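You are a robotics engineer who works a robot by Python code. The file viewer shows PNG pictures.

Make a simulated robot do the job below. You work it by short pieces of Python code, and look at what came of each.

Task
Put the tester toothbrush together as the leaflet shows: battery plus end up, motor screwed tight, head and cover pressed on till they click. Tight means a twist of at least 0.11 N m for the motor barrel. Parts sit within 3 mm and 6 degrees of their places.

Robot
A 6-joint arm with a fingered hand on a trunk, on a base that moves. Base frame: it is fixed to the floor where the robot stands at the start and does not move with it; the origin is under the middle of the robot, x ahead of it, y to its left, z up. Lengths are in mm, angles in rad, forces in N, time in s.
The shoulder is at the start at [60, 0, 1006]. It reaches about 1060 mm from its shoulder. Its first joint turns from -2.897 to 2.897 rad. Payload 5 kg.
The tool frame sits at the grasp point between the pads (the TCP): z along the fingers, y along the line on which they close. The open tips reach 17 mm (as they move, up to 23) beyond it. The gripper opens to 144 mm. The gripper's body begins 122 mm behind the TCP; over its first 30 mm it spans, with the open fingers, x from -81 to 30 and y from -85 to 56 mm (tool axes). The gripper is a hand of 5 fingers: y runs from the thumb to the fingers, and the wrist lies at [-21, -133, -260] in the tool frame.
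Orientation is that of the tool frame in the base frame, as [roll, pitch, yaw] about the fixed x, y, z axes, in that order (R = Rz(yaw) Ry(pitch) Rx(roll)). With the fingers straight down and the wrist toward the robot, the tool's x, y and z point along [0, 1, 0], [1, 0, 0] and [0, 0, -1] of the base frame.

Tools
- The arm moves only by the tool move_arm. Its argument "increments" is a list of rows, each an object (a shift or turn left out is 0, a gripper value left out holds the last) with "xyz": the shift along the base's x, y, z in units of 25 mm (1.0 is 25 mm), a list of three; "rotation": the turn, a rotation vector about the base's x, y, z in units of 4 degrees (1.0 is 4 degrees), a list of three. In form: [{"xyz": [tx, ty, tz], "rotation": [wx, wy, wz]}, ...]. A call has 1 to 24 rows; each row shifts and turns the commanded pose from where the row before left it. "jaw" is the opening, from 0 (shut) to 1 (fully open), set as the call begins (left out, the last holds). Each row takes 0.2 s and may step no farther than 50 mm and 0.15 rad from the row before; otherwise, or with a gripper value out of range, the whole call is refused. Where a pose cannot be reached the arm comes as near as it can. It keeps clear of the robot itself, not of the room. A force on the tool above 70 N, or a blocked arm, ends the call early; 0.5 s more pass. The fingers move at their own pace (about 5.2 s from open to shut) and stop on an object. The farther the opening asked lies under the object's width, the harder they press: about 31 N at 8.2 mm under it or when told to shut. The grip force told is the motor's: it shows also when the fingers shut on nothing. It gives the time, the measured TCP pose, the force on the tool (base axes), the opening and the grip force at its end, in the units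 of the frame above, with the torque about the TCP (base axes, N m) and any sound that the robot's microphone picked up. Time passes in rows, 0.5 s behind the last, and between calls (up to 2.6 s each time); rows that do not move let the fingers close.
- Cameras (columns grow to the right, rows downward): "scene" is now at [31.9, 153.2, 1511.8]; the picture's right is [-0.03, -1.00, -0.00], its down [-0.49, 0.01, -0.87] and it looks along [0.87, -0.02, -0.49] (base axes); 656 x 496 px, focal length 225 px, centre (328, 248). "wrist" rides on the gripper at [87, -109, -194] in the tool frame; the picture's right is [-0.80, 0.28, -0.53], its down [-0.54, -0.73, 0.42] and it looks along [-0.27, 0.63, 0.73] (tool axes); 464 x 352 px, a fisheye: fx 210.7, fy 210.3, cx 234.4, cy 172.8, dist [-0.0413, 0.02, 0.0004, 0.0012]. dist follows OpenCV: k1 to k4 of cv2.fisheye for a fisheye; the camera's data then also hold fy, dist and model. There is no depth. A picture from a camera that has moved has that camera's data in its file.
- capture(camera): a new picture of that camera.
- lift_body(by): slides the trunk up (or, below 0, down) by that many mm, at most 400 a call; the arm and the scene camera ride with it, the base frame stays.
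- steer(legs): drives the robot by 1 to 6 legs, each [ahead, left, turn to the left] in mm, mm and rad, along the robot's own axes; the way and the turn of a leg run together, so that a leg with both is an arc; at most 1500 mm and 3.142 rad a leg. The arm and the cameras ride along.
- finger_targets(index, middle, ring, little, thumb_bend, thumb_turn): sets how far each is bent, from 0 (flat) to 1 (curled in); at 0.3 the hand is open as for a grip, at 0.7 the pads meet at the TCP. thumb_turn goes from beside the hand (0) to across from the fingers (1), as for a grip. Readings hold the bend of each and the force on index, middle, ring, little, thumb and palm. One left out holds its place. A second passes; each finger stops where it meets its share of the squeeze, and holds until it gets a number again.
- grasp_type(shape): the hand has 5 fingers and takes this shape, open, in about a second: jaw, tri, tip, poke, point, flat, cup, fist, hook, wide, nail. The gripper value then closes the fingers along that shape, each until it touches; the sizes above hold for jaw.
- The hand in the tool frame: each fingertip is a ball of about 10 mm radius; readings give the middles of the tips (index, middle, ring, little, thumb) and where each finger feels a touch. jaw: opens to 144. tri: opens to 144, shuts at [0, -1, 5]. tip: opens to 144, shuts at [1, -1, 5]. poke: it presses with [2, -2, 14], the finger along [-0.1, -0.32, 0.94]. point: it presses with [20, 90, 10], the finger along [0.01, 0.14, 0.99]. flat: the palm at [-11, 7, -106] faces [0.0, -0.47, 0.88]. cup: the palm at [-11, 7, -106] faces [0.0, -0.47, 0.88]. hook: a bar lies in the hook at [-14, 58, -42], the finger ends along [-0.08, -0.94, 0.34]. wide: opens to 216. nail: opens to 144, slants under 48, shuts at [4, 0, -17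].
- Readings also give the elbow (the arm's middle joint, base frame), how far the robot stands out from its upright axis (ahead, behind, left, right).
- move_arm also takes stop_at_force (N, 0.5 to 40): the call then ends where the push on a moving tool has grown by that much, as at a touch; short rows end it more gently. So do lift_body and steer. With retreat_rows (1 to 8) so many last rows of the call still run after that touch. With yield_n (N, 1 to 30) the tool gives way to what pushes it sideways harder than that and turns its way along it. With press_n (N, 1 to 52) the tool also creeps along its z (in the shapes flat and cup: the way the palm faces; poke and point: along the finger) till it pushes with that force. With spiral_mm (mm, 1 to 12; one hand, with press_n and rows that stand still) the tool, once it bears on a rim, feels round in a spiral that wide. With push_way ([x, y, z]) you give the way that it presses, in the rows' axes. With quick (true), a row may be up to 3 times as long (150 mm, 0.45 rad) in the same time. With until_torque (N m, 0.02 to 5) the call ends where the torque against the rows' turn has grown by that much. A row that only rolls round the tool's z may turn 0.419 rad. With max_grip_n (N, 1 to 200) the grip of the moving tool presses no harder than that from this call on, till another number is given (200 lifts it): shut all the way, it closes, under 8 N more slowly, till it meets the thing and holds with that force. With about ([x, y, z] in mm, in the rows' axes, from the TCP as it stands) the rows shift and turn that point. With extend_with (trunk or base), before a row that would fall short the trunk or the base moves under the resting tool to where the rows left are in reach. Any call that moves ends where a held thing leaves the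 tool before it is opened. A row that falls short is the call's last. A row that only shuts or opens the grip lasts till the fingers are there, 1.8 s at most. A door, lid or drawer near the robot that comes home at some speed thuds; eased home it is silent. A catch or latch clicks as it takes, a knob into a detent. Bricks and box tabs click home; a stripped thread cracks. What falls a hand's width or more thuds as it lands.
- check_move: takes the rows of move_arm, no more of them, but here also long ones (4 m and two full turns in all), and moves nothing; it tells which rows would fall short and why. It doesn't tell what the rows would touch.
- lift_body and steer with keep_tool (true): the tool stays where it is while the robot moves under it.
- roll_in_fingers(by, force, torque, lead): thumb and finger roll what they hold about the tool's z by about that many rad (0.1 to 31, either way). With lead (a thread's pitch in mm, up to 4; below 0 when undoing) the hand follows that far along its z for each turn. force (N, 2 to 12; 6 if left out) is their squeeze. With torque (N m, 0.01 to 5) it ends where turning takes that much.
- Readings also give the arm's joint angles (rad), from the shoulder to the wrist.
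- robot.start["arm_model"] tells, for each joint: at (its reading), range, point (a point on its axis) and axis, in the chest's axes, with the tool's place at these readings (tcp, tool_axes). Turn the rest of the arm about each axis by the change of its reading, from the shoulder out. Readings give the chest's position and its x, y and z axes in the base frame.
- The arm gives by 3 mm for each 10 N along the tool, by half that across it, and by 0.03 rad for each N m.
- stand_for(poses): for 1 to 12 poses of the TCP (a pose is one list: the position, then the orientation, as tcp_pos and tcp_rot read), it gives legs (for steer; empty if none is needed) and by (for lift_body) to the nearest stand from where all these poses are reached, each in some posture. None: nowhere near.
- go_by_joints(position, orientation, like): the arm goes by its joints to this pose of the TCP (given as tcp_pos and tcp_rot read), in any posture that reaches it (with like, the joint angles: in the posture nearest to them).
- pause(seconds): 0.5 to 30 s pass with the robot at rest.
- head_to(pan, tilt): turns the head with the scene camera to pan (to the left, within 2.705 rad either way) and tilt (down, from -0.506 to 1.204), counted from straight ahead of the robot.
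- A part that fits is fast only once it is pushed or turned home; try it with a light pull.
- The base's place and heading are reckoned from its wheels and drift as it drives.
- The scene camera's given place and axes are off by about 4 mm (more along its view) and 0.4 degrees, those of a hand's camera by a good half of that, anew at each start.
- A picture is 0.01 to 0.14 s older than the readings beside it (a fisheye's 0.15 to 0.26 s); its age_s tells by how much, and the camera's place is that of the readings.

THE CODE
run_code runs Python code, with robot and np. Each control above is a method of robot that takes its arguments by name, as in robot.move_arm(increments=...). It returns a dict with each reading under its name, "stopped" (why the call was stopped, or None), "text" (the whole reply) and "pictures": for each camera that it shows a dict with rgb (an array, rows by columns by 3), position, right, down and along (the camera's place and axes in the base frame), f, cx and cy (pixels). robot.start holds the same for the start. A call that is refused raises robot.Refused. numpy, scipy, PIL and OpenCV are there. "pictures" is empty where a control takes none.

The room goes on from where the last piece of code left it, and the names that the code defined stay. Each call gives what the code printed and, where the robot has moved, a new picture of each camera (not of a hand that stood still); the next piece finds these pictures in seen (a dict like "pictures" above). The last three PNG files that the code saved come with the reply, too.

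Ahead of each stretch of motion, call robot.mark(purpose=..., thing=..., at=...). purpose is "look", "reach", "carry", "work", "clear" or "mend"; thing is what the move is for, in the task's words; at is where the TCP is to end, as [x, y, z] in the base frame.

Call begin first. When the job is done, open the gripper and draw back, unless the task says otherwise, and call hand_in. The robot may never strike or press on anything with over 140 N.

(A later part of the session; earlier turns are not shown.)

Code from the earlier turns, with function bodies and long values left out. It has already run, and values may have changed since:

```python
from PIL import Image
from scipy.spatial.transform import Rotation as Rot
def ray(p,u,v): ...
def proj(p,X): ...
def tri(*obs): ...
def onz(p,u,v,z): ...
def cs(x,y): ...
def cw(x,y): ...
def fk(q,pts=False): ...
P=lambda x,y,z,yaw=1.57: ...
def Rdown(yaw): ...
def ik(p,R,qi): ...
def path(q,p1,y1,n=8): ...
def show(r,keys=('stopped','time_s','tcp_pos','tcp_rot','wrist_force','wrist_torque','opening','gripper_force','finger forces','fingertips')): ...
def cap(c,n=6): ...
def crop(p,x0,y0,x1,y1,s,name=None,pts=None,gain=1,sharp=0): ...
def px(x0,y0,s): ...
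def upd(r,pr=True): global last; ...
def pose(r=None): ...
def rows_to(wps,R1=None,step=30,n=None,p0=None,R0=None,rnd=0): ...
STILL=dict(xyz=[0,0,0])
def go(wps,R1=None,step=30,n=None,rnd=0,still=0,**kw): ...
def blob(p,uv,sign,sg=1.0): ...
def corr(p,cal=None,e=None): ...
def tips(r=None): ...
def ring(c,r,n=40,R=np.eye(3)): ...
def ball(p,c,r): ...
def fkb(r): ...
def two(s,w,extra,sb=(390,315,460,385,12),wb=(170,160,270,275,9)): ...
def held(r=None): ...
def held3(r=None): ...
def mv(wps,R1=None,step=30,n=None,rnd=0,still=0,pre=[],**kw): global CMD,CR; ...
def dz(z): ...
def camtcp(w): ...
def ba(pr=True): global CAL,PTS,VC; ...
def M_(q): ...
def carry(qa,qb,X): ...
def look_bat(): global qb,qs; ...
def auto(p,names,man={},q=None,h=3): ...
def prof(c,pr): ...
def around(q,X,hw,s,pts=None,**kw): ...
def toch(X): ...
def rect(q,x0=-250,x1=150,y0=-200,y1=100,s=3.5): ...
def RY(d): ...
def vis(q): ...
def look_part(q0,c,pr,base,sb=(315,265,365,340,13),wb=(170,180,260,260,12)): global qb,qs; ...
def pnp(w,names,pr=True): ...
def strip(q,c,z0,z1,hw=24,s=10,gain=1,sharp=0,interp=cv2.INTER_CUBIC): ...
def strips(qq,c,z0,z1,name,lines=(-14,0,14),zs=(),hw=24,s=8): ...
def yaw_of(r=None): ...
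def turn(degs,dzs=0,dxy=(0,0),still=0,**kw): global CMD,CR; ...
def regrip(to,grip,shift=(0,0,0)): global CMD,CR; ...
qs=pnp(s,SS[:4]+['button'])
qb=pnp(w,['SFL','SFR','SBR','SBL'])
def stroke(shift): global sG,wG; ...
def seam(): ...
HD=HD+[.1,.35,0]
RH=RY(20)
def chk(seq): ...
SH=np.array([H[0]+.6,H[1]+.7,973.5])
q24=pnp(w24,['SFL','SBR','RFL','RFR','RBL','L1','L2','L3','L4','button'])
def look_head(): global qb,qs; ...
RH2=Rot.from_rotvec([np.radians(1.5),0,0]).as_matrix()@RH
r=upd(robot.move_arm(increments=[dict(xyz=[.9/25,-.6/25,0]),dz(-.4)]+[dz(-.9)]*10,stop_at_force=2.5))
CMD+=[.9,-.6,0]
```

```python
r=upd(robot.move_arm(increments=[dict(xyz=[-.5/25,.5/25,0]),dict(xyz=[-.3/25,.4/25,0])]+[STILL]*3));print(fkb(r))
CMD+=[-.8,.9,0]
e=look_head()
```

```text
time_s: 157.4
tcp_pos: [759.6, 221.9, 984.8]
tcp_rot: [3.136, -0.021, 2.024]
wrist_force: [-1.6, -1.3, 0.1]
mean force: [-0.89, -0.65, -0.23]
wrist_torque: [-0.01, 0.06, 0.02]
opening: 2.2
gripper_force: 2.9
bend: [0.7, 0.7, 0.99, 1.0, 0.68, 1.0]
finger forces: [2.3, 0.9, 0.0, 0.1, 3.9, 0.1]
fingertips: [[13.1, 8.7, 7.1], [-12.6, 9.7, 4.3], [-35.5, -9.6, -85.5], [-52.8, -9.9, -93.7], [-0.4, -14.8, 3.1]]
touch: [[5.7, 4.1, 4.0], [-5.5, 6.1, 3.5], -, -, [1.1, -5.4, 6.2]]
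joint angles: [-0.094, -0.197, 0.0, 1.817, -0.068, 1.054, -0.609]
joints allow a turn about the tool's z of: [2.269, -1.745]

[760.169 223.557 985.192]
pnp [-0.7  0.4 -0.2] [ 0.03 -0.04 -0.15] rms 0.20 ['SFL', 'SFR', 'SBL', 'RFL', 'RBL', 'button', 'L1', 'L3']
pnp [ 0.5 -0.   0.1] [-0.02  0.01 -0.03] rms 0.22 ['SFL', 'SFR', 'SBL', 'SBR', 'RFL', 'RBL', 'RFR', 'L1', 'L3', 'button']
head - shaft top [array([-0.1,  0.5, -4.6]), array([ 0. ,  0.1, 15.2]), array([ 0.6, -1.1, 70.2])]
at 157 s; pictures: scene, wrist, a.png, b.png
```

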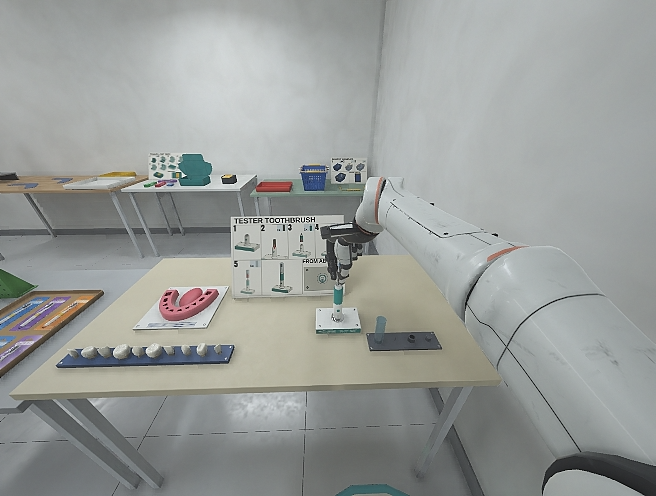

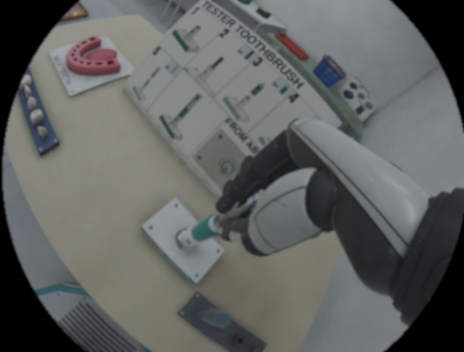

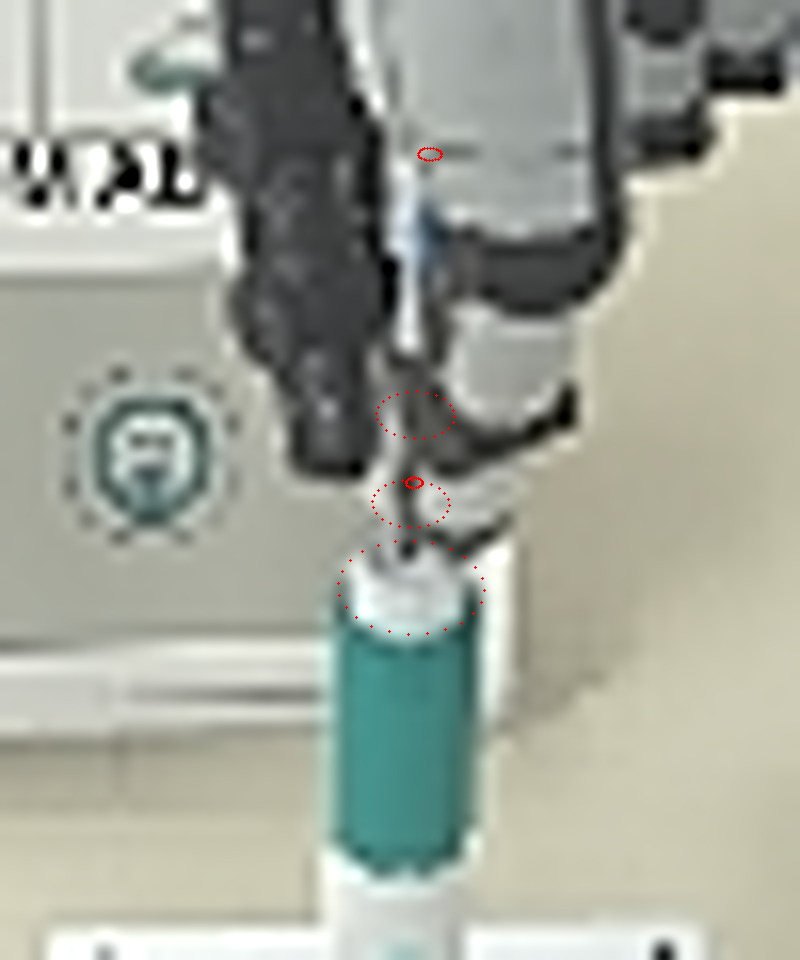

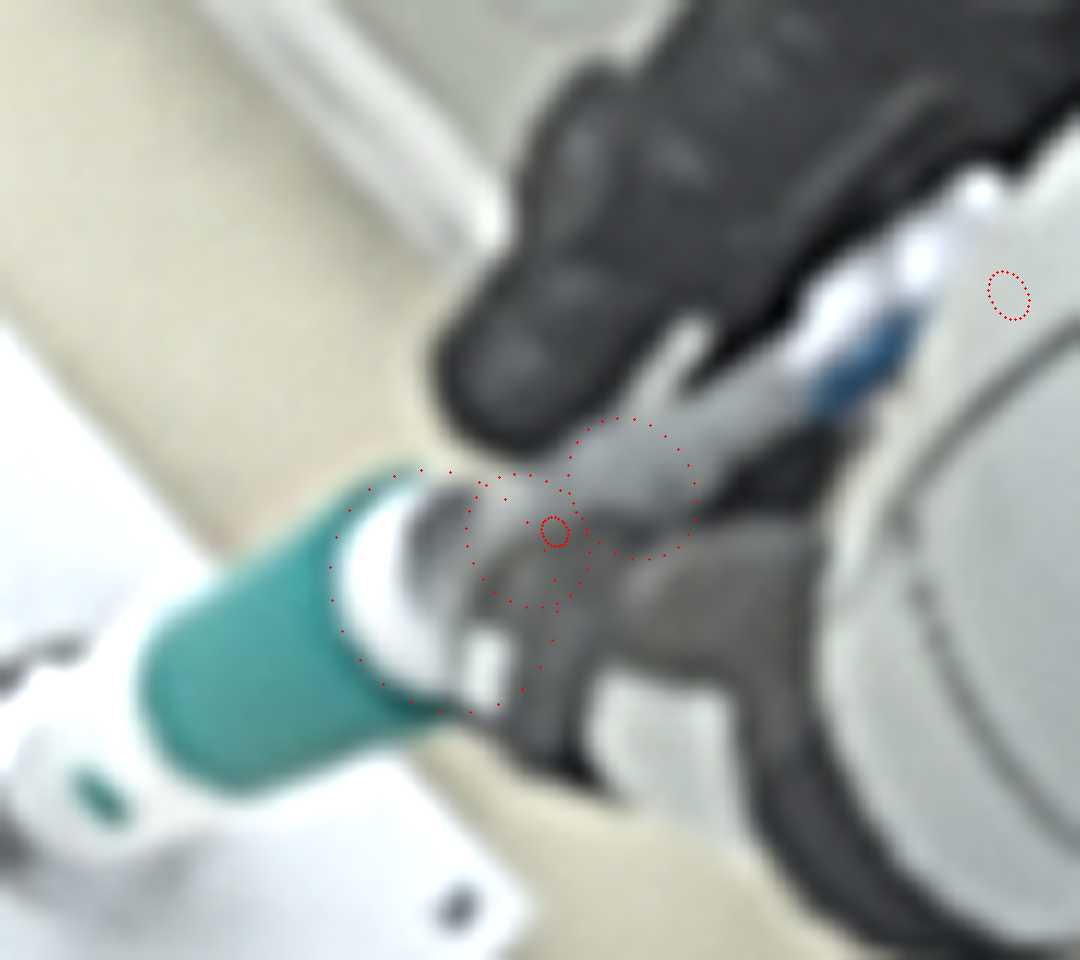

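```python
robot.mark(purpose='work',thing='brush head',at=[758.7,222.5,976])
r=upd(robot.move_arm(increments=[dict(xyz=[-.5/25,-.1/25,-.4/25]),dict(xyz=[-.2/25,0,-.7/25]),dz(-.7),dz(-.7)]+[STILL]*3));print(fkb(r))
e=look_head()
```

```text
time_s: 158.9
tcp_pos: [758.8, 223.7, 983.2]
tcp_rot: [3.136, -0.021, 2.024]
wrist_force: [-1.3, -0.8, 2.6]
mean force: [-1.25, -0.59, 3.17]
wrist_torque: [0.0, 0.02, 0.01]
opening: 2.3
gripper_force: 3.2
bend: [0.7, 0.7, 0.99, 1.0, 0.68, 1.0]
finger forces: [2.3, 1.0, 0.0, 0.1, 4.3, 0.0]
fingertips: [[13.1, 8.7, 7.1], [-12.6, 9.7, 4.3], [-35.5, -9.6, -85.5], [-52.8, -9.9, -93.7], [0.0, -14.3, 3.7]]
touch: [[5.8, 3.6, 5.7], [-5.6, 3.9, 3.2], -, -, [1.1, -4.4, 6.4]]
joint angles: [-0.096, -0.201, 0.0, 1.826, -0.065, 1.044, -0.606]
joints allow a turn about the tool's z of: [2.269, -1.745]

[759.286 224.108 983.439]
pnp [ 0.3  0.8 -0.4] [ 0.04 -0.08 -0.11] rms 0.14 ['SFL', 'SFR', 'SBL', 'RFL', 'RBL', 'button', 'L1', 'L3']
pnp [ 0.9 -0.2 -0.4] [-0.    0.01  0.04] rms 0.21 ['SFL', 'SFR', 'SBL', 'SBR', 'RFL', 'RBL', 'RFR', 'L1', 'L3', 'button']
head - shaft top [array([ 0.3,  0.6, -6. ]), array([ 0.4,  0.1, 13.8]), array([ 0.9, -1.1, 68.8])]
at 159 s; pictures: scene, wrist, a.png, b.png
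```

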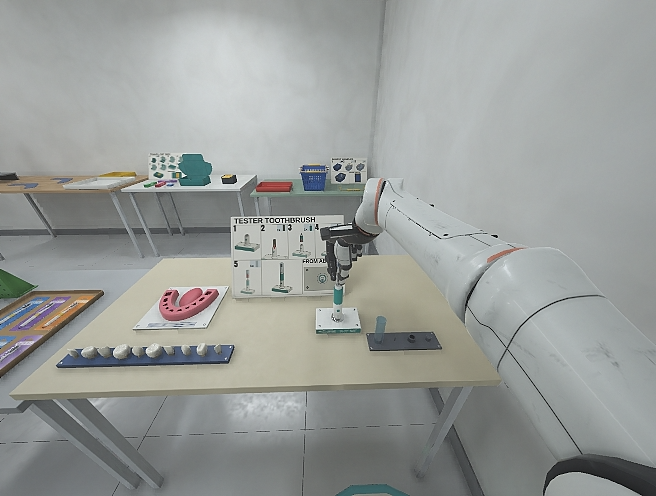

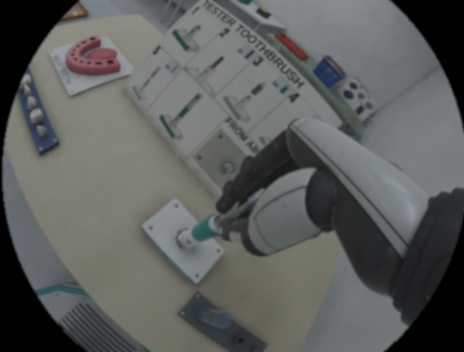

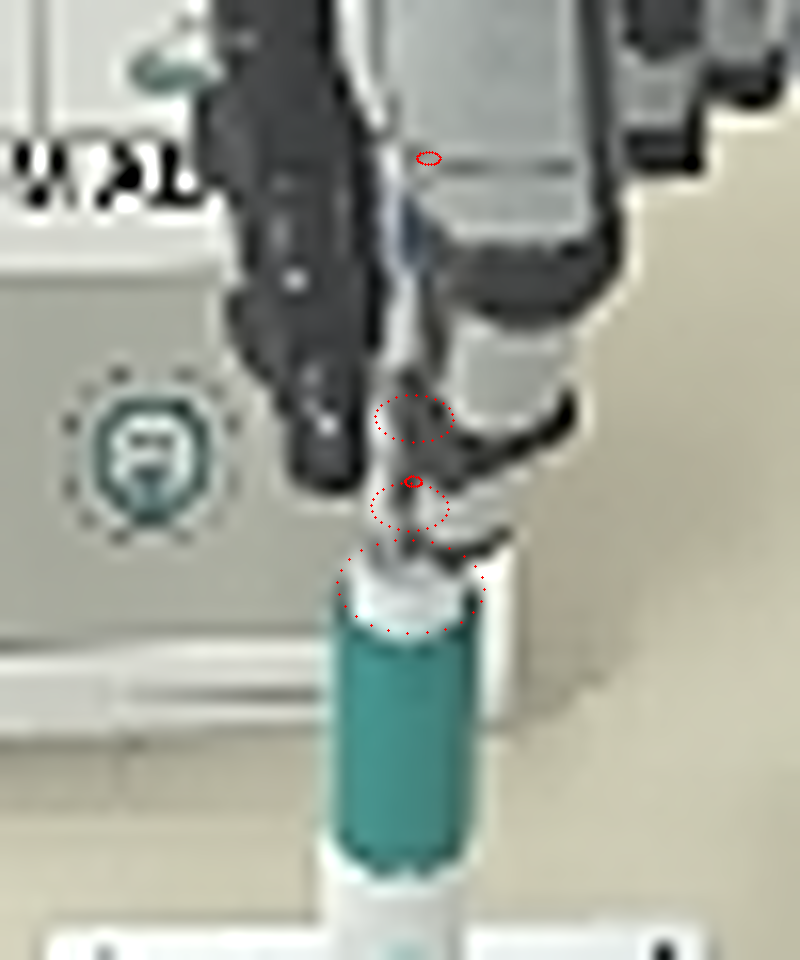

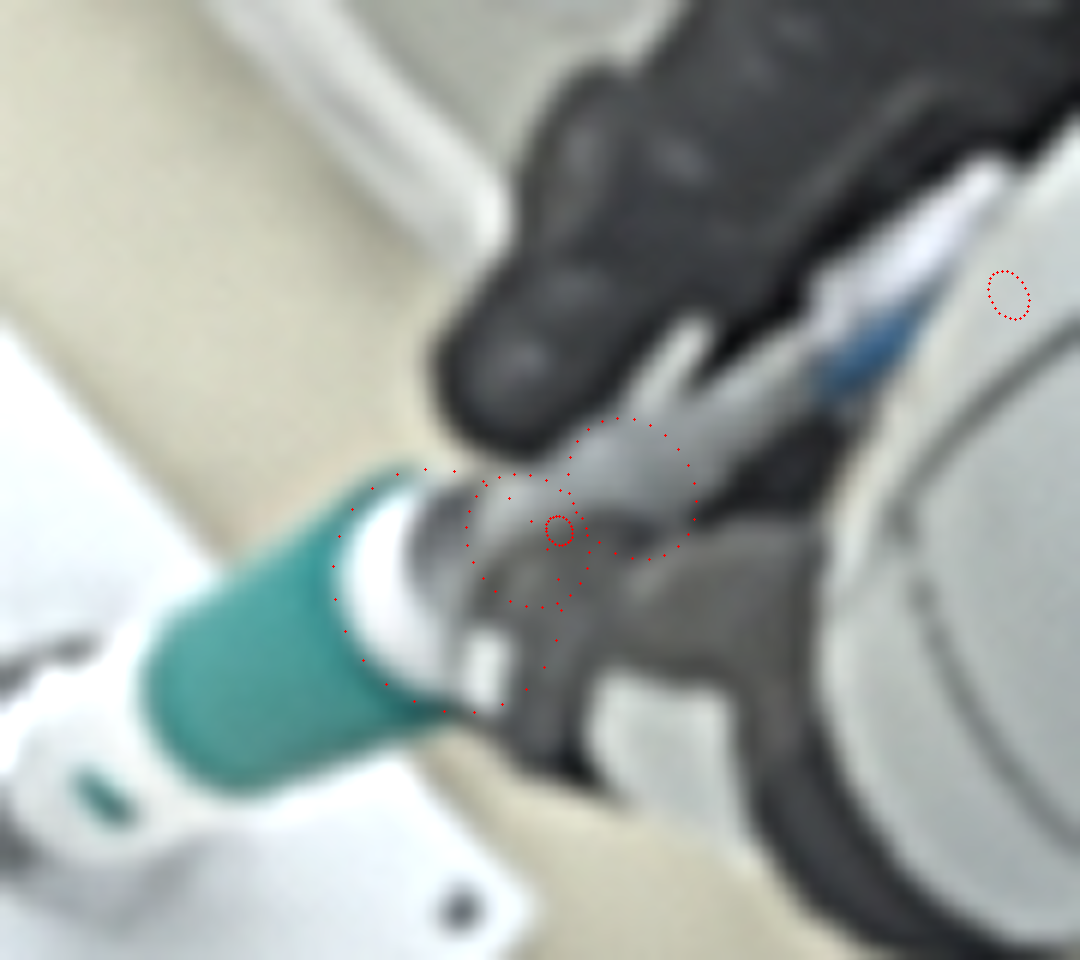

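```python
r=upd(robot.move_arm(increments=[dict(xyz=[-.7/25,-.1/25,.3/25]),dict(xyz=[-.6/25,0,.2/25])]+[STILL]*3));print(fkb(r))
e=look_head()
```

```text
time_s: 160.0
tcp_pos: [756.5, 222.7, 983.8]
tcp_rot: [3.136, -0.021, 2.024]
wrist_force: [0.5, -1.3, 2.1]
mean force: [-0.13, -0.4, 1.78]
wrist_torque: [0.01, -0.02, 0.03]
opening: 2.3
gripper_force: 2.9
bend: [0.7, 0.7, 0.99, 1.0, 0.68, 1.0]
finger forces: [2.4, 1.3, 0.0, 0.0, 3.0, 0.0]
fingertips: [[13.1, 8.7, 7.1], [-12.6, 9.7, 4.3], [-35.5, -9.6, -85.5], [-52.8, -9.9, -93.7], [0.0, -14.3, 3.7]]
touch: [[6.1, 4.1, 4.8], [-5.1, 4.2, 5.2], -, -, [1.1, -4.4, 5.5]]
joint angles: [-0.096, -0.204, 0.0, 1.829, -0.066, 1.045, -0.606]
joints allow a turn about the tool's z of: [2.269, -1.745]

[758.277 223.718 983.148]
pnp [ 0.3  0.4 -0.4] [ 0.03 -0.01 -0.13] rms 0.16 ['SFL', 'SFR', 'SBL', 'RFL', 'RBL', 'button', 'L1', 'L3']
pnp [ 0.2 -0.1  0.3] [-0.01  0.04  0.12] rms 0.24 ['SFL', 'SFR', 'SBL', 'SBR', 'RFL', 'RBL', 'RFR', 'L1', 'L3', 'button']
head - shaft top [array([-1. ,  1. , -5.8]), array([-0.8,  0.7, 14. ]), array([-0.3, -0.4, 69. ])]
at 160 s; pictures: scene, wrist, a.png, b.png
```

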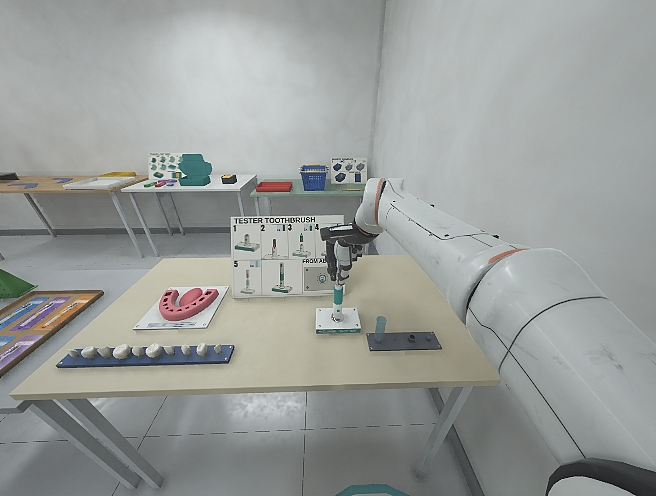

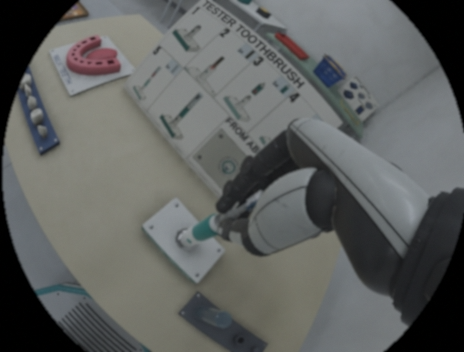

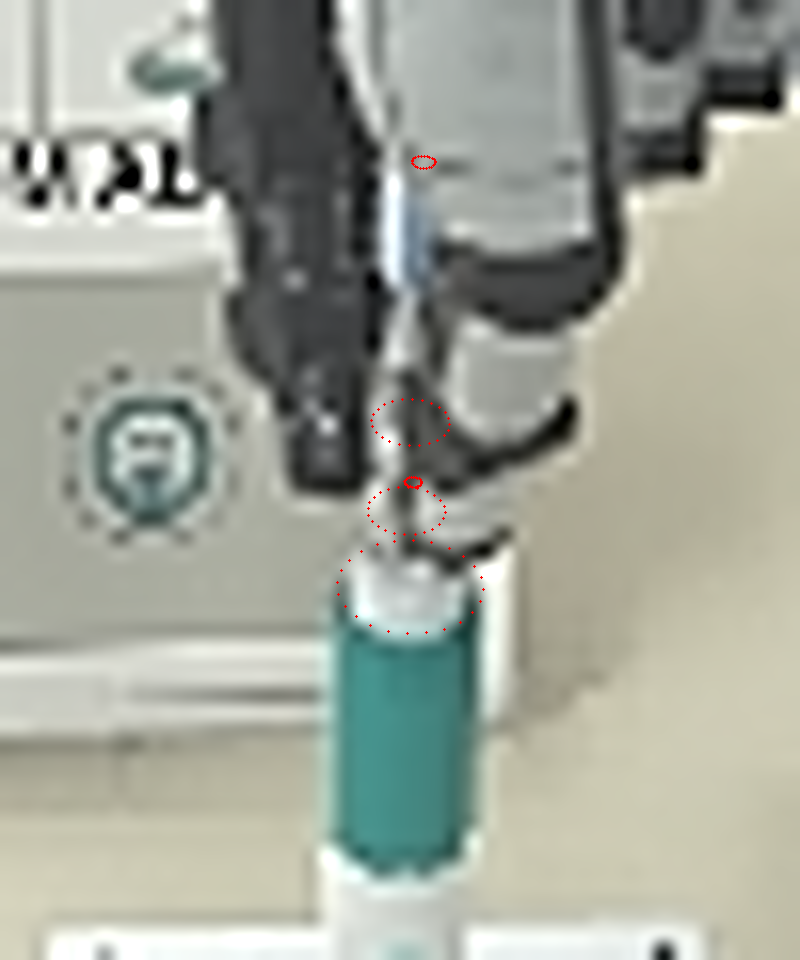

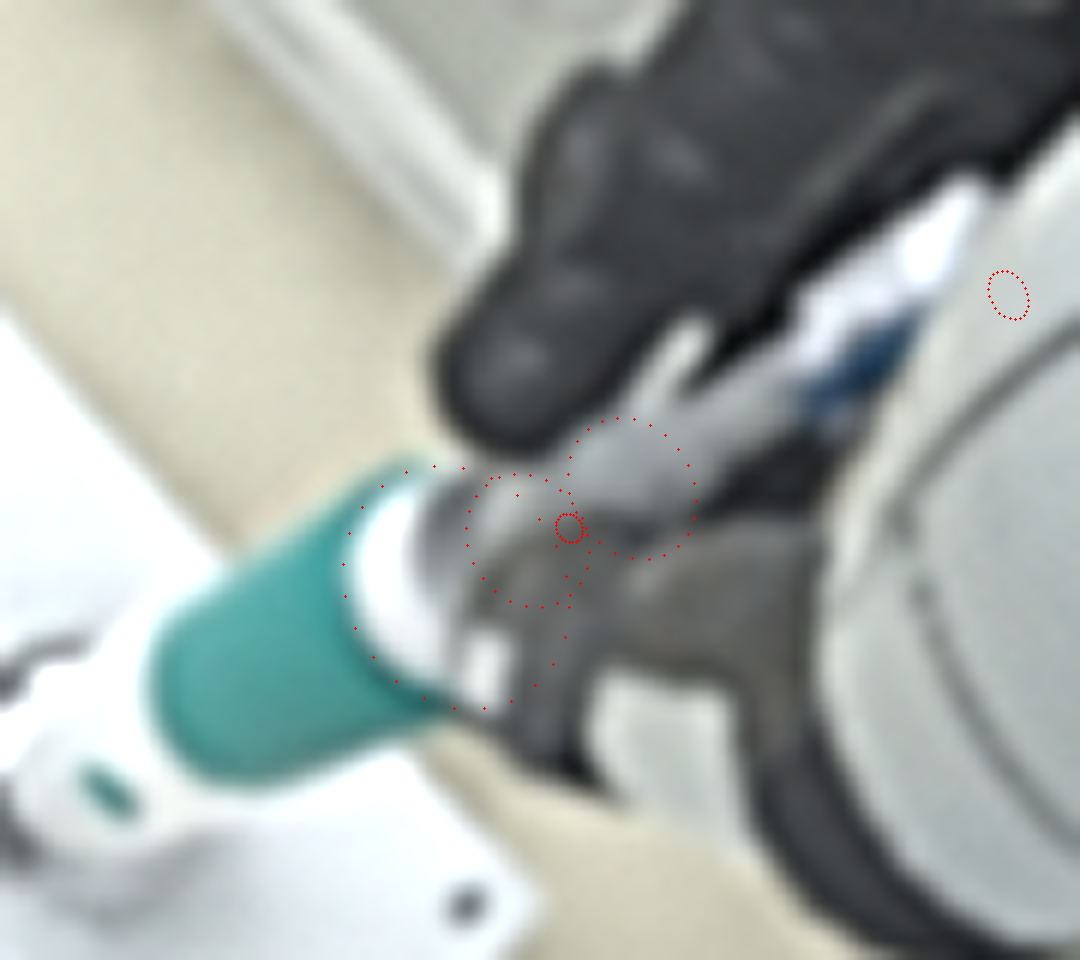

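```python
r=upd(robot.move_arm(increments=[dict(xyz=[-.2/25,-.2/25,0]),dz(-.6),dz(-.8),dz(-.8),dz(-.8)]+[STILL]*3,max_grip_n=7));print(fkb(r))
e=look_head()
```

```text
time_s: 161.7
tcp_pos: [757.0, 222.3, 980.2]
tcp_rot: [3.136, -0.021, 2.024]
wrist_force: [0.5, -0.1, 1.7]
mean force: [-0.38, -0.27, 2.99]
wrist_torque: [-0.02, -0.01, 0.03]
opening: 1.2
gripper_force: 6.9
bend: [0.7, 0.7, 1.0, 1.0, 0.69, 1.0]
finger forces: [5.1, 2.0, 0.0, 0.0, 6.5, 0.1]
fingertips: [[13.1, 8.7, 7.1], [-13.0, 8.2, 3.9], [-36.1, -6.5, -92.5], [-53.2, -8.7, -100.1], [-0.2, -12.5, 4.2]]
touch: [[7.2, 4.7, 5.5], [-5.0, 5.3, 3.8], -, -, [1.0, -4.8, 4.4]]
joint angles: [-0.096, -0.208, 0.0, 1.838, -0.063, 1.038, -0.606]
joints allow a turn about the tool's z of: [2.269, -1.745]

[757.1   223.494 981.11 ]
pnp [-0.3 -0.5  0.1] [ 0.11 -0.05 -0.07] rms 0.25 ['SFL', 'SFR', 'SBL', 'RFL', 'RBL', 'button', 'L1', 'L3']
pnp [0.5 0.  0.2] [-0.01  0.   -0.04] rms 0.23 ['SFL', 'SFR', 'SBL', 'SBR', 'RFL', 'RBL', 'RFR', 'L1', 'L3', 'button']
head - shaft top [array([-2.4,  0.2, -8.7]), array([-2.3, -0.2, 11.1]), array([-1.9, -1.5, 66.1])]
at 162 s; pictures: scene, wrist, a.png, b.png
```

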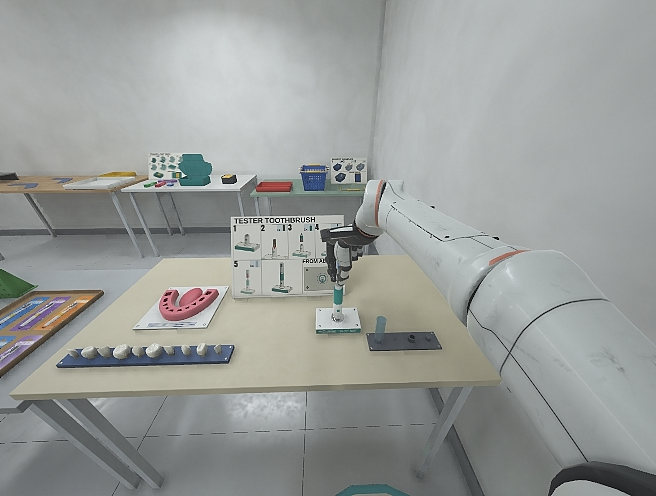

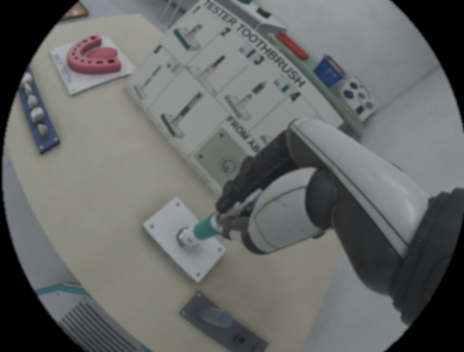

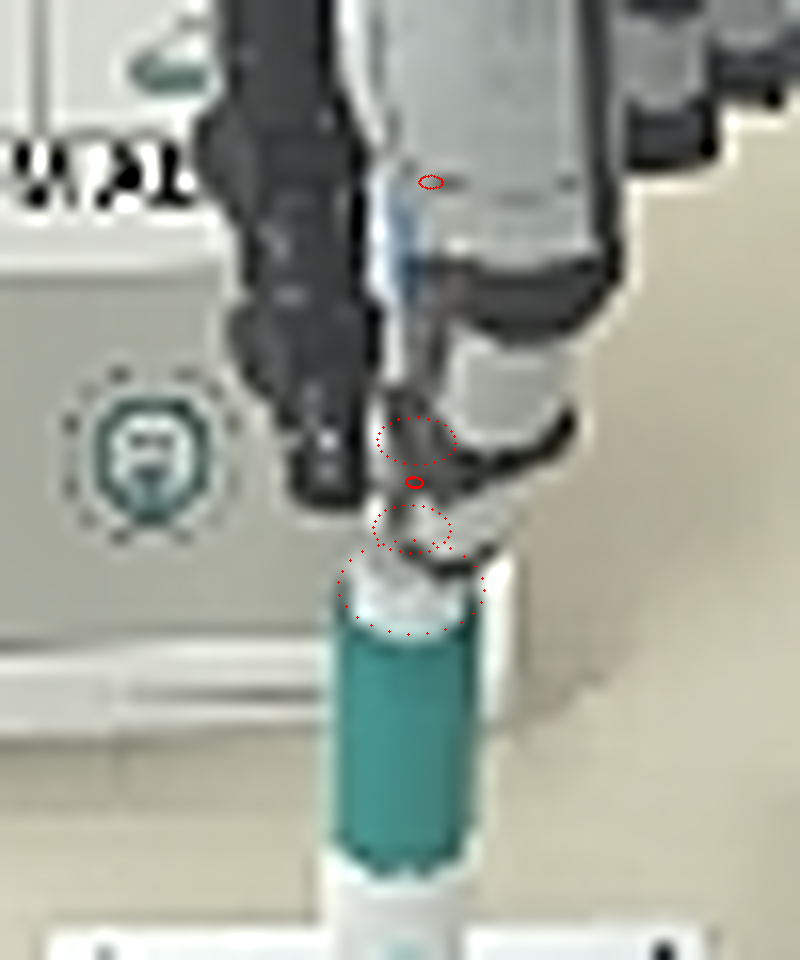

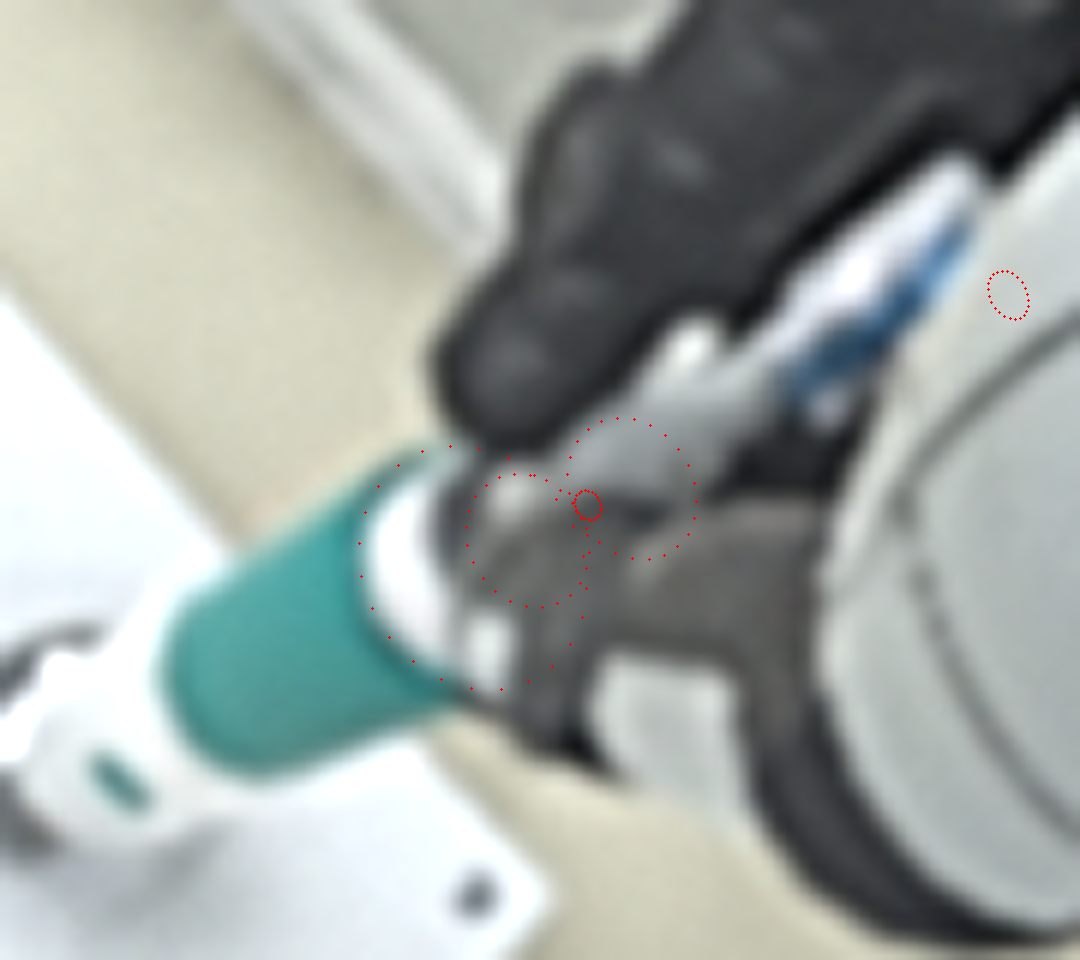

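```python
def strip2(q,c,z0,z1,hw=16,s=12,gain=1.6,zs=()):
    im,rt=strip(q,c,z0,z1,hw,s,gain if 'model' in q else 1.1,1.5 if 'model' in q else 0);im=np.clip(im,0,255).astype(np.uint8);print('right',rt[:2])
    for l in (-5,0,5):im[::8,int(round((hw+l)*s))]=(255,0,0)
    return im
zb=SH[2]+e[2]
a=strip2(q24,HD,806.2-5,806.2+85);b=strip2(qb,SH,zb-5,zb+85);c=strip2(qs,SH,zb-5,zb+85)
n=min(len(a),len(b),len(c));Image.fromarray(np.hstack([a[:n],b[:n],c[:n]])).save('a.png')
```

```text
right [-0.207 -0.978]
right [-0.169 -0.986]
right [ 0.025 -1.   ]
at 162 s; pictures: a.png
```

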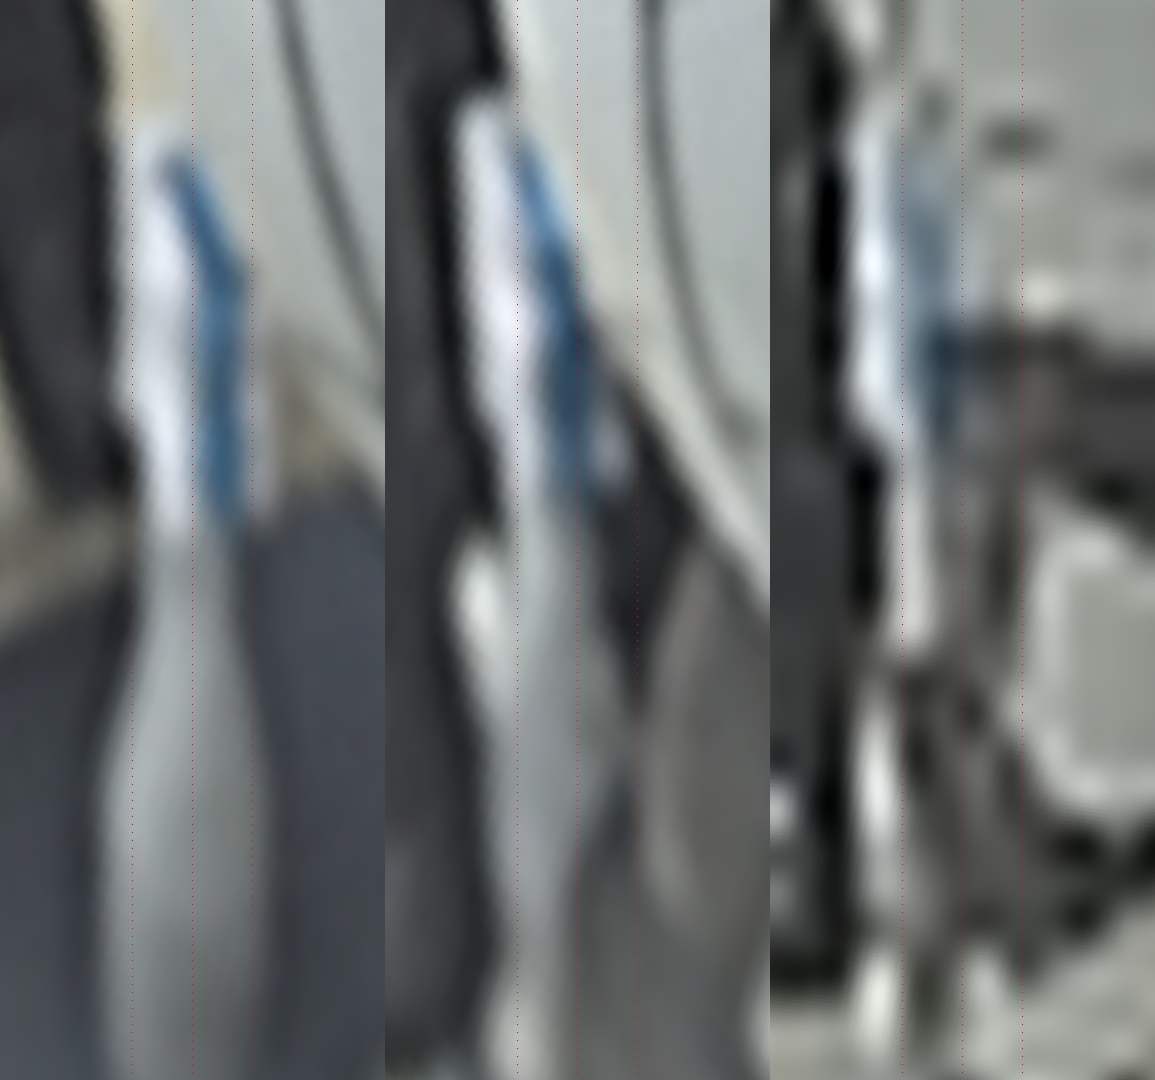

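```python
r=upd(robot.move_arm(increments=[dict(xyz=[0,-.4/25,-.5/25],rotation=[0,0,.7/4]),dict(xyz=[0,0,-.9/25],rotation=[0,0,.7/4])]+[dz(-1)]*4+[STILL]*3));print(fkb(r))
e=look_head()
```

```text
time_s: 163.6
tcp_pos: [756.5, 222.1, 977.7]
tcp_rot: [3.126, -0.022, 2.052]
wrist_force: [-0.3, -0.9, 5.7]
mean force: [-1.02, -0.6, 6.2]
wrist_torque: [-0.01, 0.01, -0.02]
opening: 0.8
gripper_force: 7.1
bend: [0.7, 0.7, 1.0, 1.0, 0.69, 1.0]
finger forces: [5.2, 2.0, 0.1, 0.1, 7.0, 0.0]
fingertips: [[11.4, 8.7, 5.6], [-12.3, 9.0, 4.5], [-36.1, -6.5, -92.5], [-53.2, -8.7, -100.1], [-0.9, -13.1, 4.3]]
touch: [[6.9, 4.0, 4.9], [-5.1, 4.9, 4.3], -, -, [0.7, -4.5, 4.6]]
joint angles: [-0.082, -0.208, 0.0, 1.848, -0.019, 1.03, -0.66]
joints allow a turn about the tool's z of: [2.269, -1.745]

[757.042 223.683 978.458]
pnp [-0.7  0.4  0.5] [ 0.05 -0.03 -0.13] rms 0.19 ['SFL', 'SFR', 'SBL', 'RFL', 'RBL', 'button', 'L1', 'L3']
pnp [ 0.7 -0.1 -0. ] [-0.01 -0.01 -0.04] rms 0.21 ['SFL', 'SFR', 'SBL', 'SBR', 'RFL', 'RBL', 'RFR', 'L1', 'L3', 'button']
head - shaft top [array([ -2.2,   0.8, -11.5]), array([-2.1,  0.2,  8.3]), array([-2. , -1.2, 63.3])]
at 164 s; pictures: scene, wrist, a.png, b.png
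```

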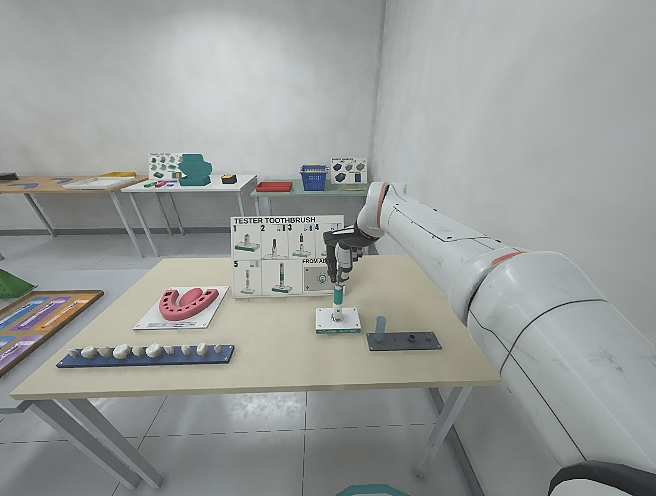

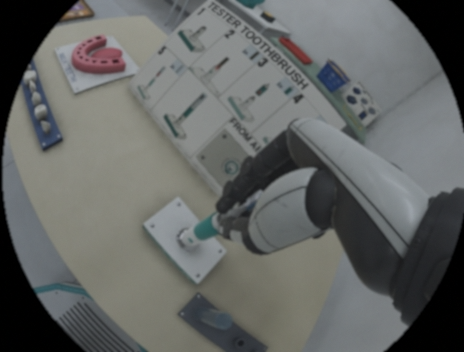

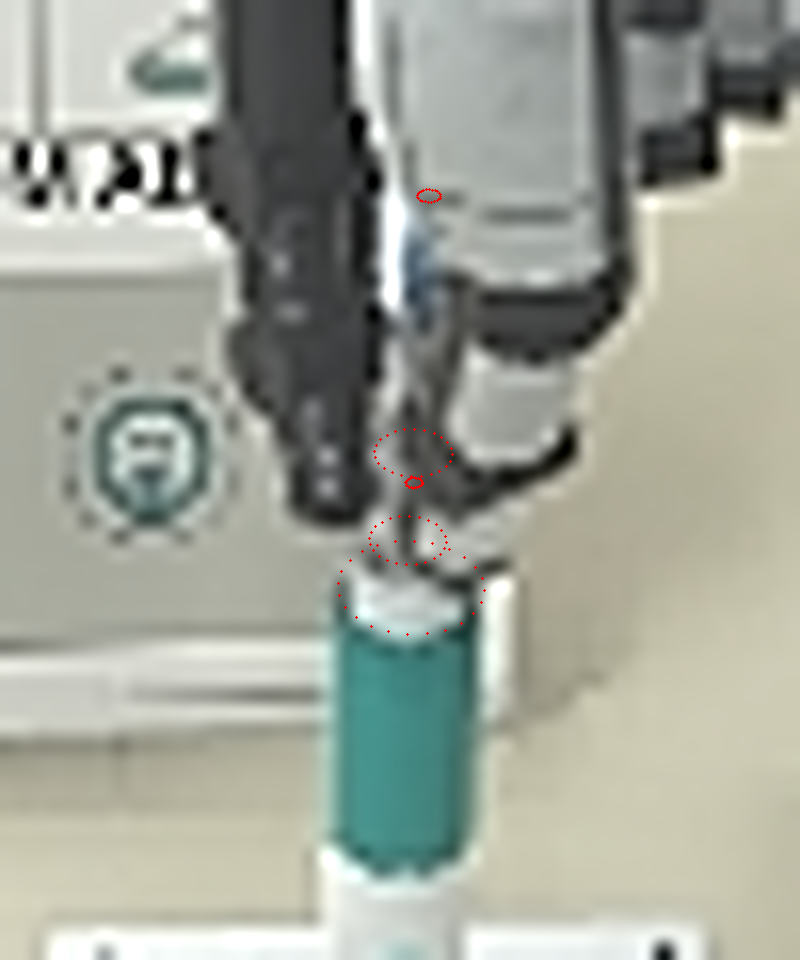

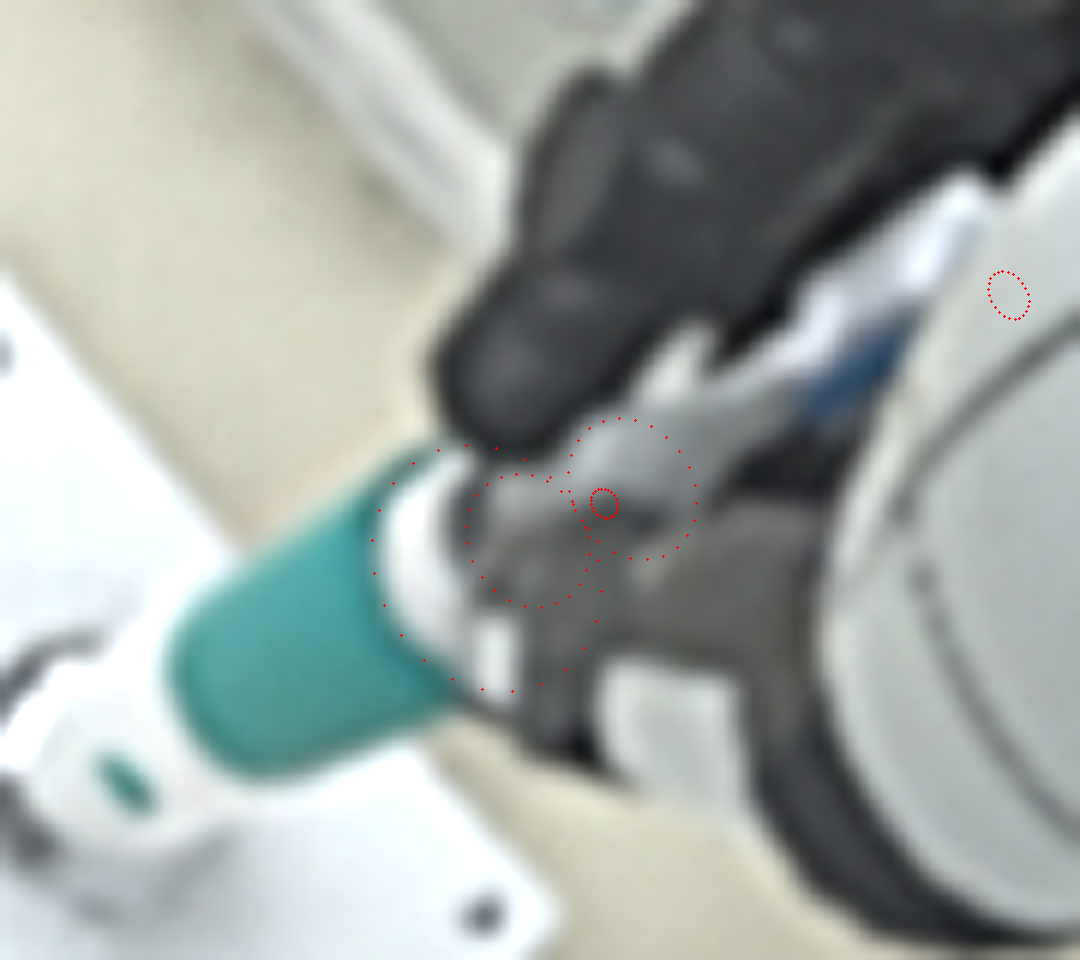

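```python
r=upd(robot.move_arm(increments=[dict(xyz=[-.3/25,-.1/25,-.3/25])]+[dz(-.9)]*4+[STILL]*3,max_grip_n=10));print(fkb(r))
e=look_head()
```

```text
time_s: 165.3
tcp_pos: [757.1, 222.9, 974.7]
tcp_rot: [3.124, -0.024, 2.053]
wrist_force: [-2.5, -0.7, 8.6]
mean force: [-2.13, 0.23, 9.18]
wrist_torque: [0.02, 0.0, 0.03]
opening: 2.7
gripper_force: 10.1
bend: [0.7, 0.71, 1.0, 1.0, 0.69, 1.0]
finger forces: [7.5, 3.4, 0.0, 0.0, 10.2, 0.0]
fingertips: [[11.7, 8.3, 4.7], [-13.7, 9.0, 4.0], [-36.1, -6.5, -92.5], [-53.2, -8.7, -100.1], [-0.9, -13.1, 4.3]]
touch: [[5.7, 3.8, 5.5], [-5.1, 6.5, 3.8], -, -, [0.9, -4.0, 4.6]]
joint angles: [-0.082, -0.209, 0.0, 1.857, -0.014, 1.021, -0.661]
joints allow a turn about the tool's z of: [2.269, -1.745]

[756.567 223.604 975.176]
pnp [ 0.4 -0.2  0.3] [ 0.02 -0.01 -0.02] rms 0.13 ['SFL', 'SFR', 'SBL', 'RFL', 'RBL', 'button', 'L1', 'L3']
pnp [ 1.  -0.1 -0.5] [-0.    0.01  0.04] rms 0.21 ['SFL', 'SFR', 'SBL', 'SBR', 'RFL', 'RBL', 'RFR', 'L1', 'L3', 'button']
head - shaft top [array([ -2.3,   0.4, -14. ]), array([-2.3, -0.2,  5.8]), array([-2.2, -1.8, 60.8])]
at 165 s; pictures: scene, wrist, a.png, b.png
```

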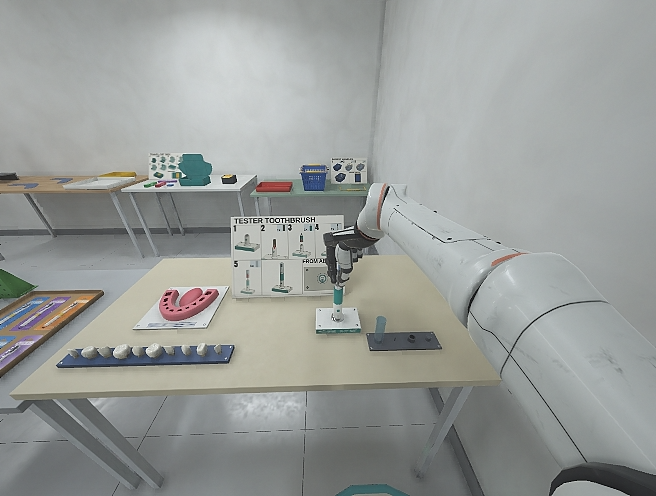

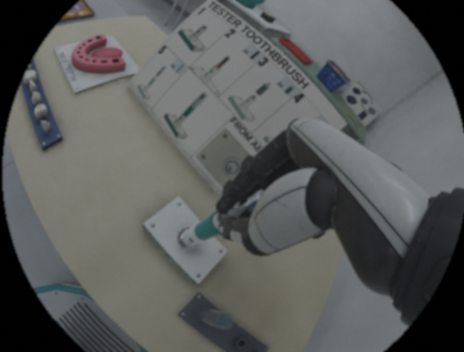

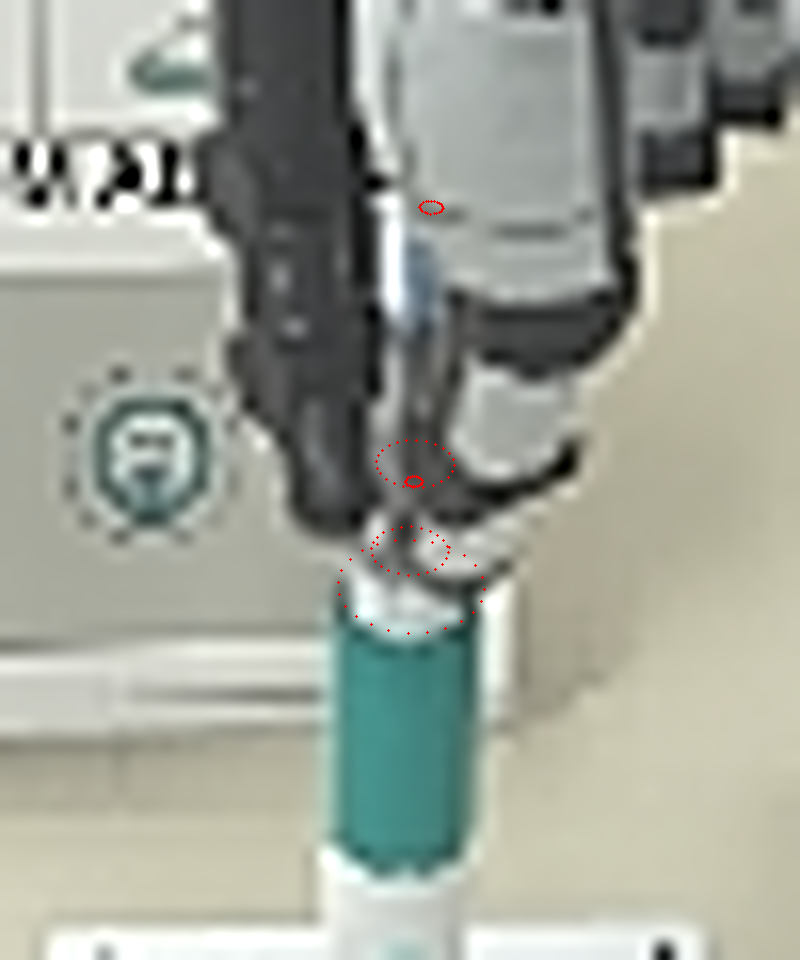

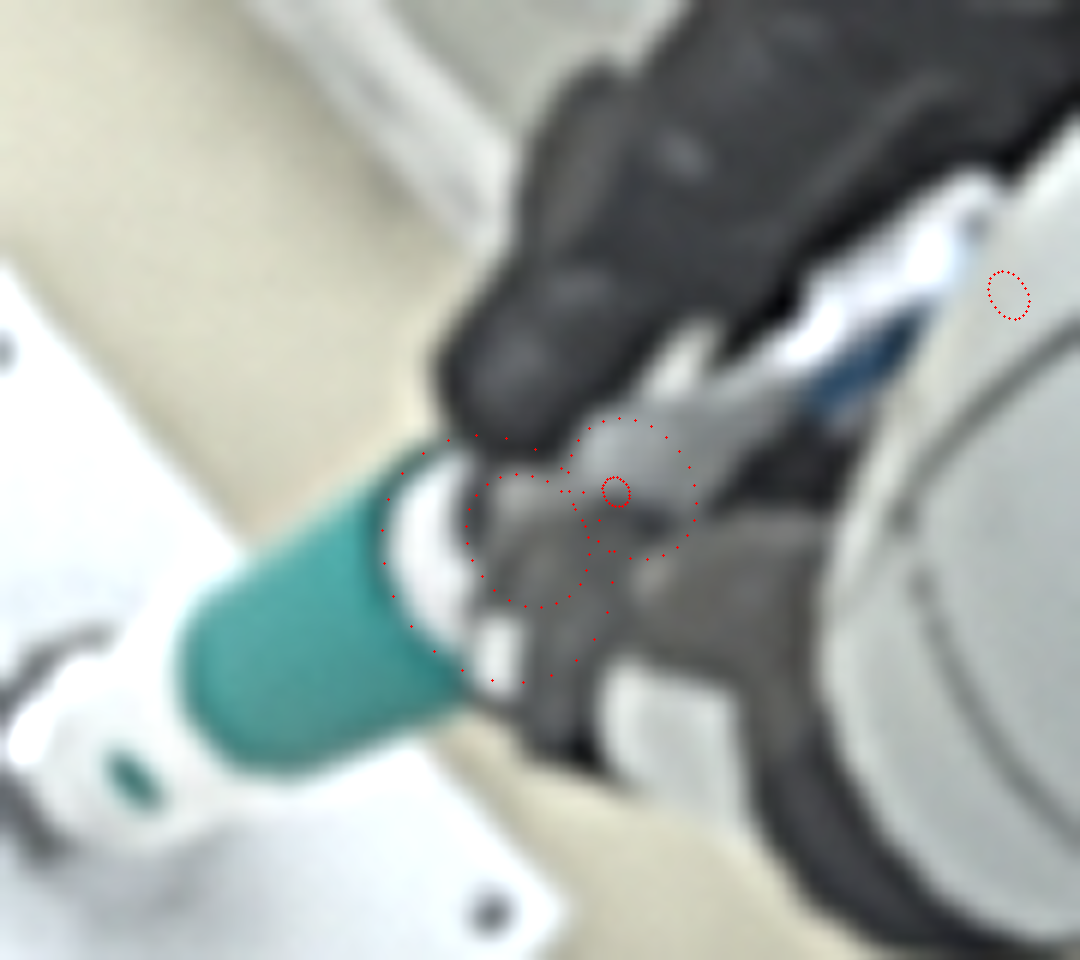

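```python
r=upd(robot.move_arm(increments=[dict(xyz=[-.6/25,0,-.2/25])]+[dz(-.8)]*4+[STILL]*3,max_grip_n=12));print(fkb(r))
e=look_head()
```

```text
time_s: 167.0
tcp_pos: [754.9, 221.3, 971.1]
tcp_rot: [3.124, -0.024, 2.053]
wrist_force: [-1.1, 0.5, 9.2]
mean force: [-1.66, -0.01, 9.51]
wrist_torque: [0.05, 0.0, -0.02]
opening: 1.4
gripper_force: 11.7
bend: [0.7, 0.71, 1.0, 1.0, 0.69, 1.0]
finger forces: [8.3, 4.4, 0.0, 0.1, 11.7, 0.0]
fingertips: [[13.0, 7.5, 5.6], [-13.1, 8.0, 4.4], [-36.1, -6.5, -92.5], [-53.2, -8.7, -100.1], [-1.2, -12.4, 3.9]]
touch: [[6.0, 4.0, 4.7], [-6.0, 6.2, 7.1], -, -, [0.2, -4.3, 3.8]]
joint angles: [-0.082, -0.211, 0.0, 1.868, -0.009, 1.011, -0.661]
joints allow a turn about the tool's z of: [2.269, -1.745]
heard: snap

[755.726 223.574 971.354]
pnp [-0.4  1.3  0.6] [ 0.08 -0.06 -0.1 ] rms 0.16 ['SFL', 'SFR', 'SBL', 'RFL', 'RBL', 'button', 'L1', 'L3']
pnp [ 1.1 -0.1 -0.5] [-0.01  0.01  0.05] rms 0.20 ['SFL', 'SFR', 'SBL', 'SBR', 'RFL', 'RBL', 'RFR', 'L1', 'L3', 'button']
head - shaft top [array([ -2.9,   0.2, -17.5]), array([-2.8, -0.4,  2.3]), array([-2.7, -2. , 57.2])]
at 167 s; pictures: scene, wrist, a.png, b.png
```

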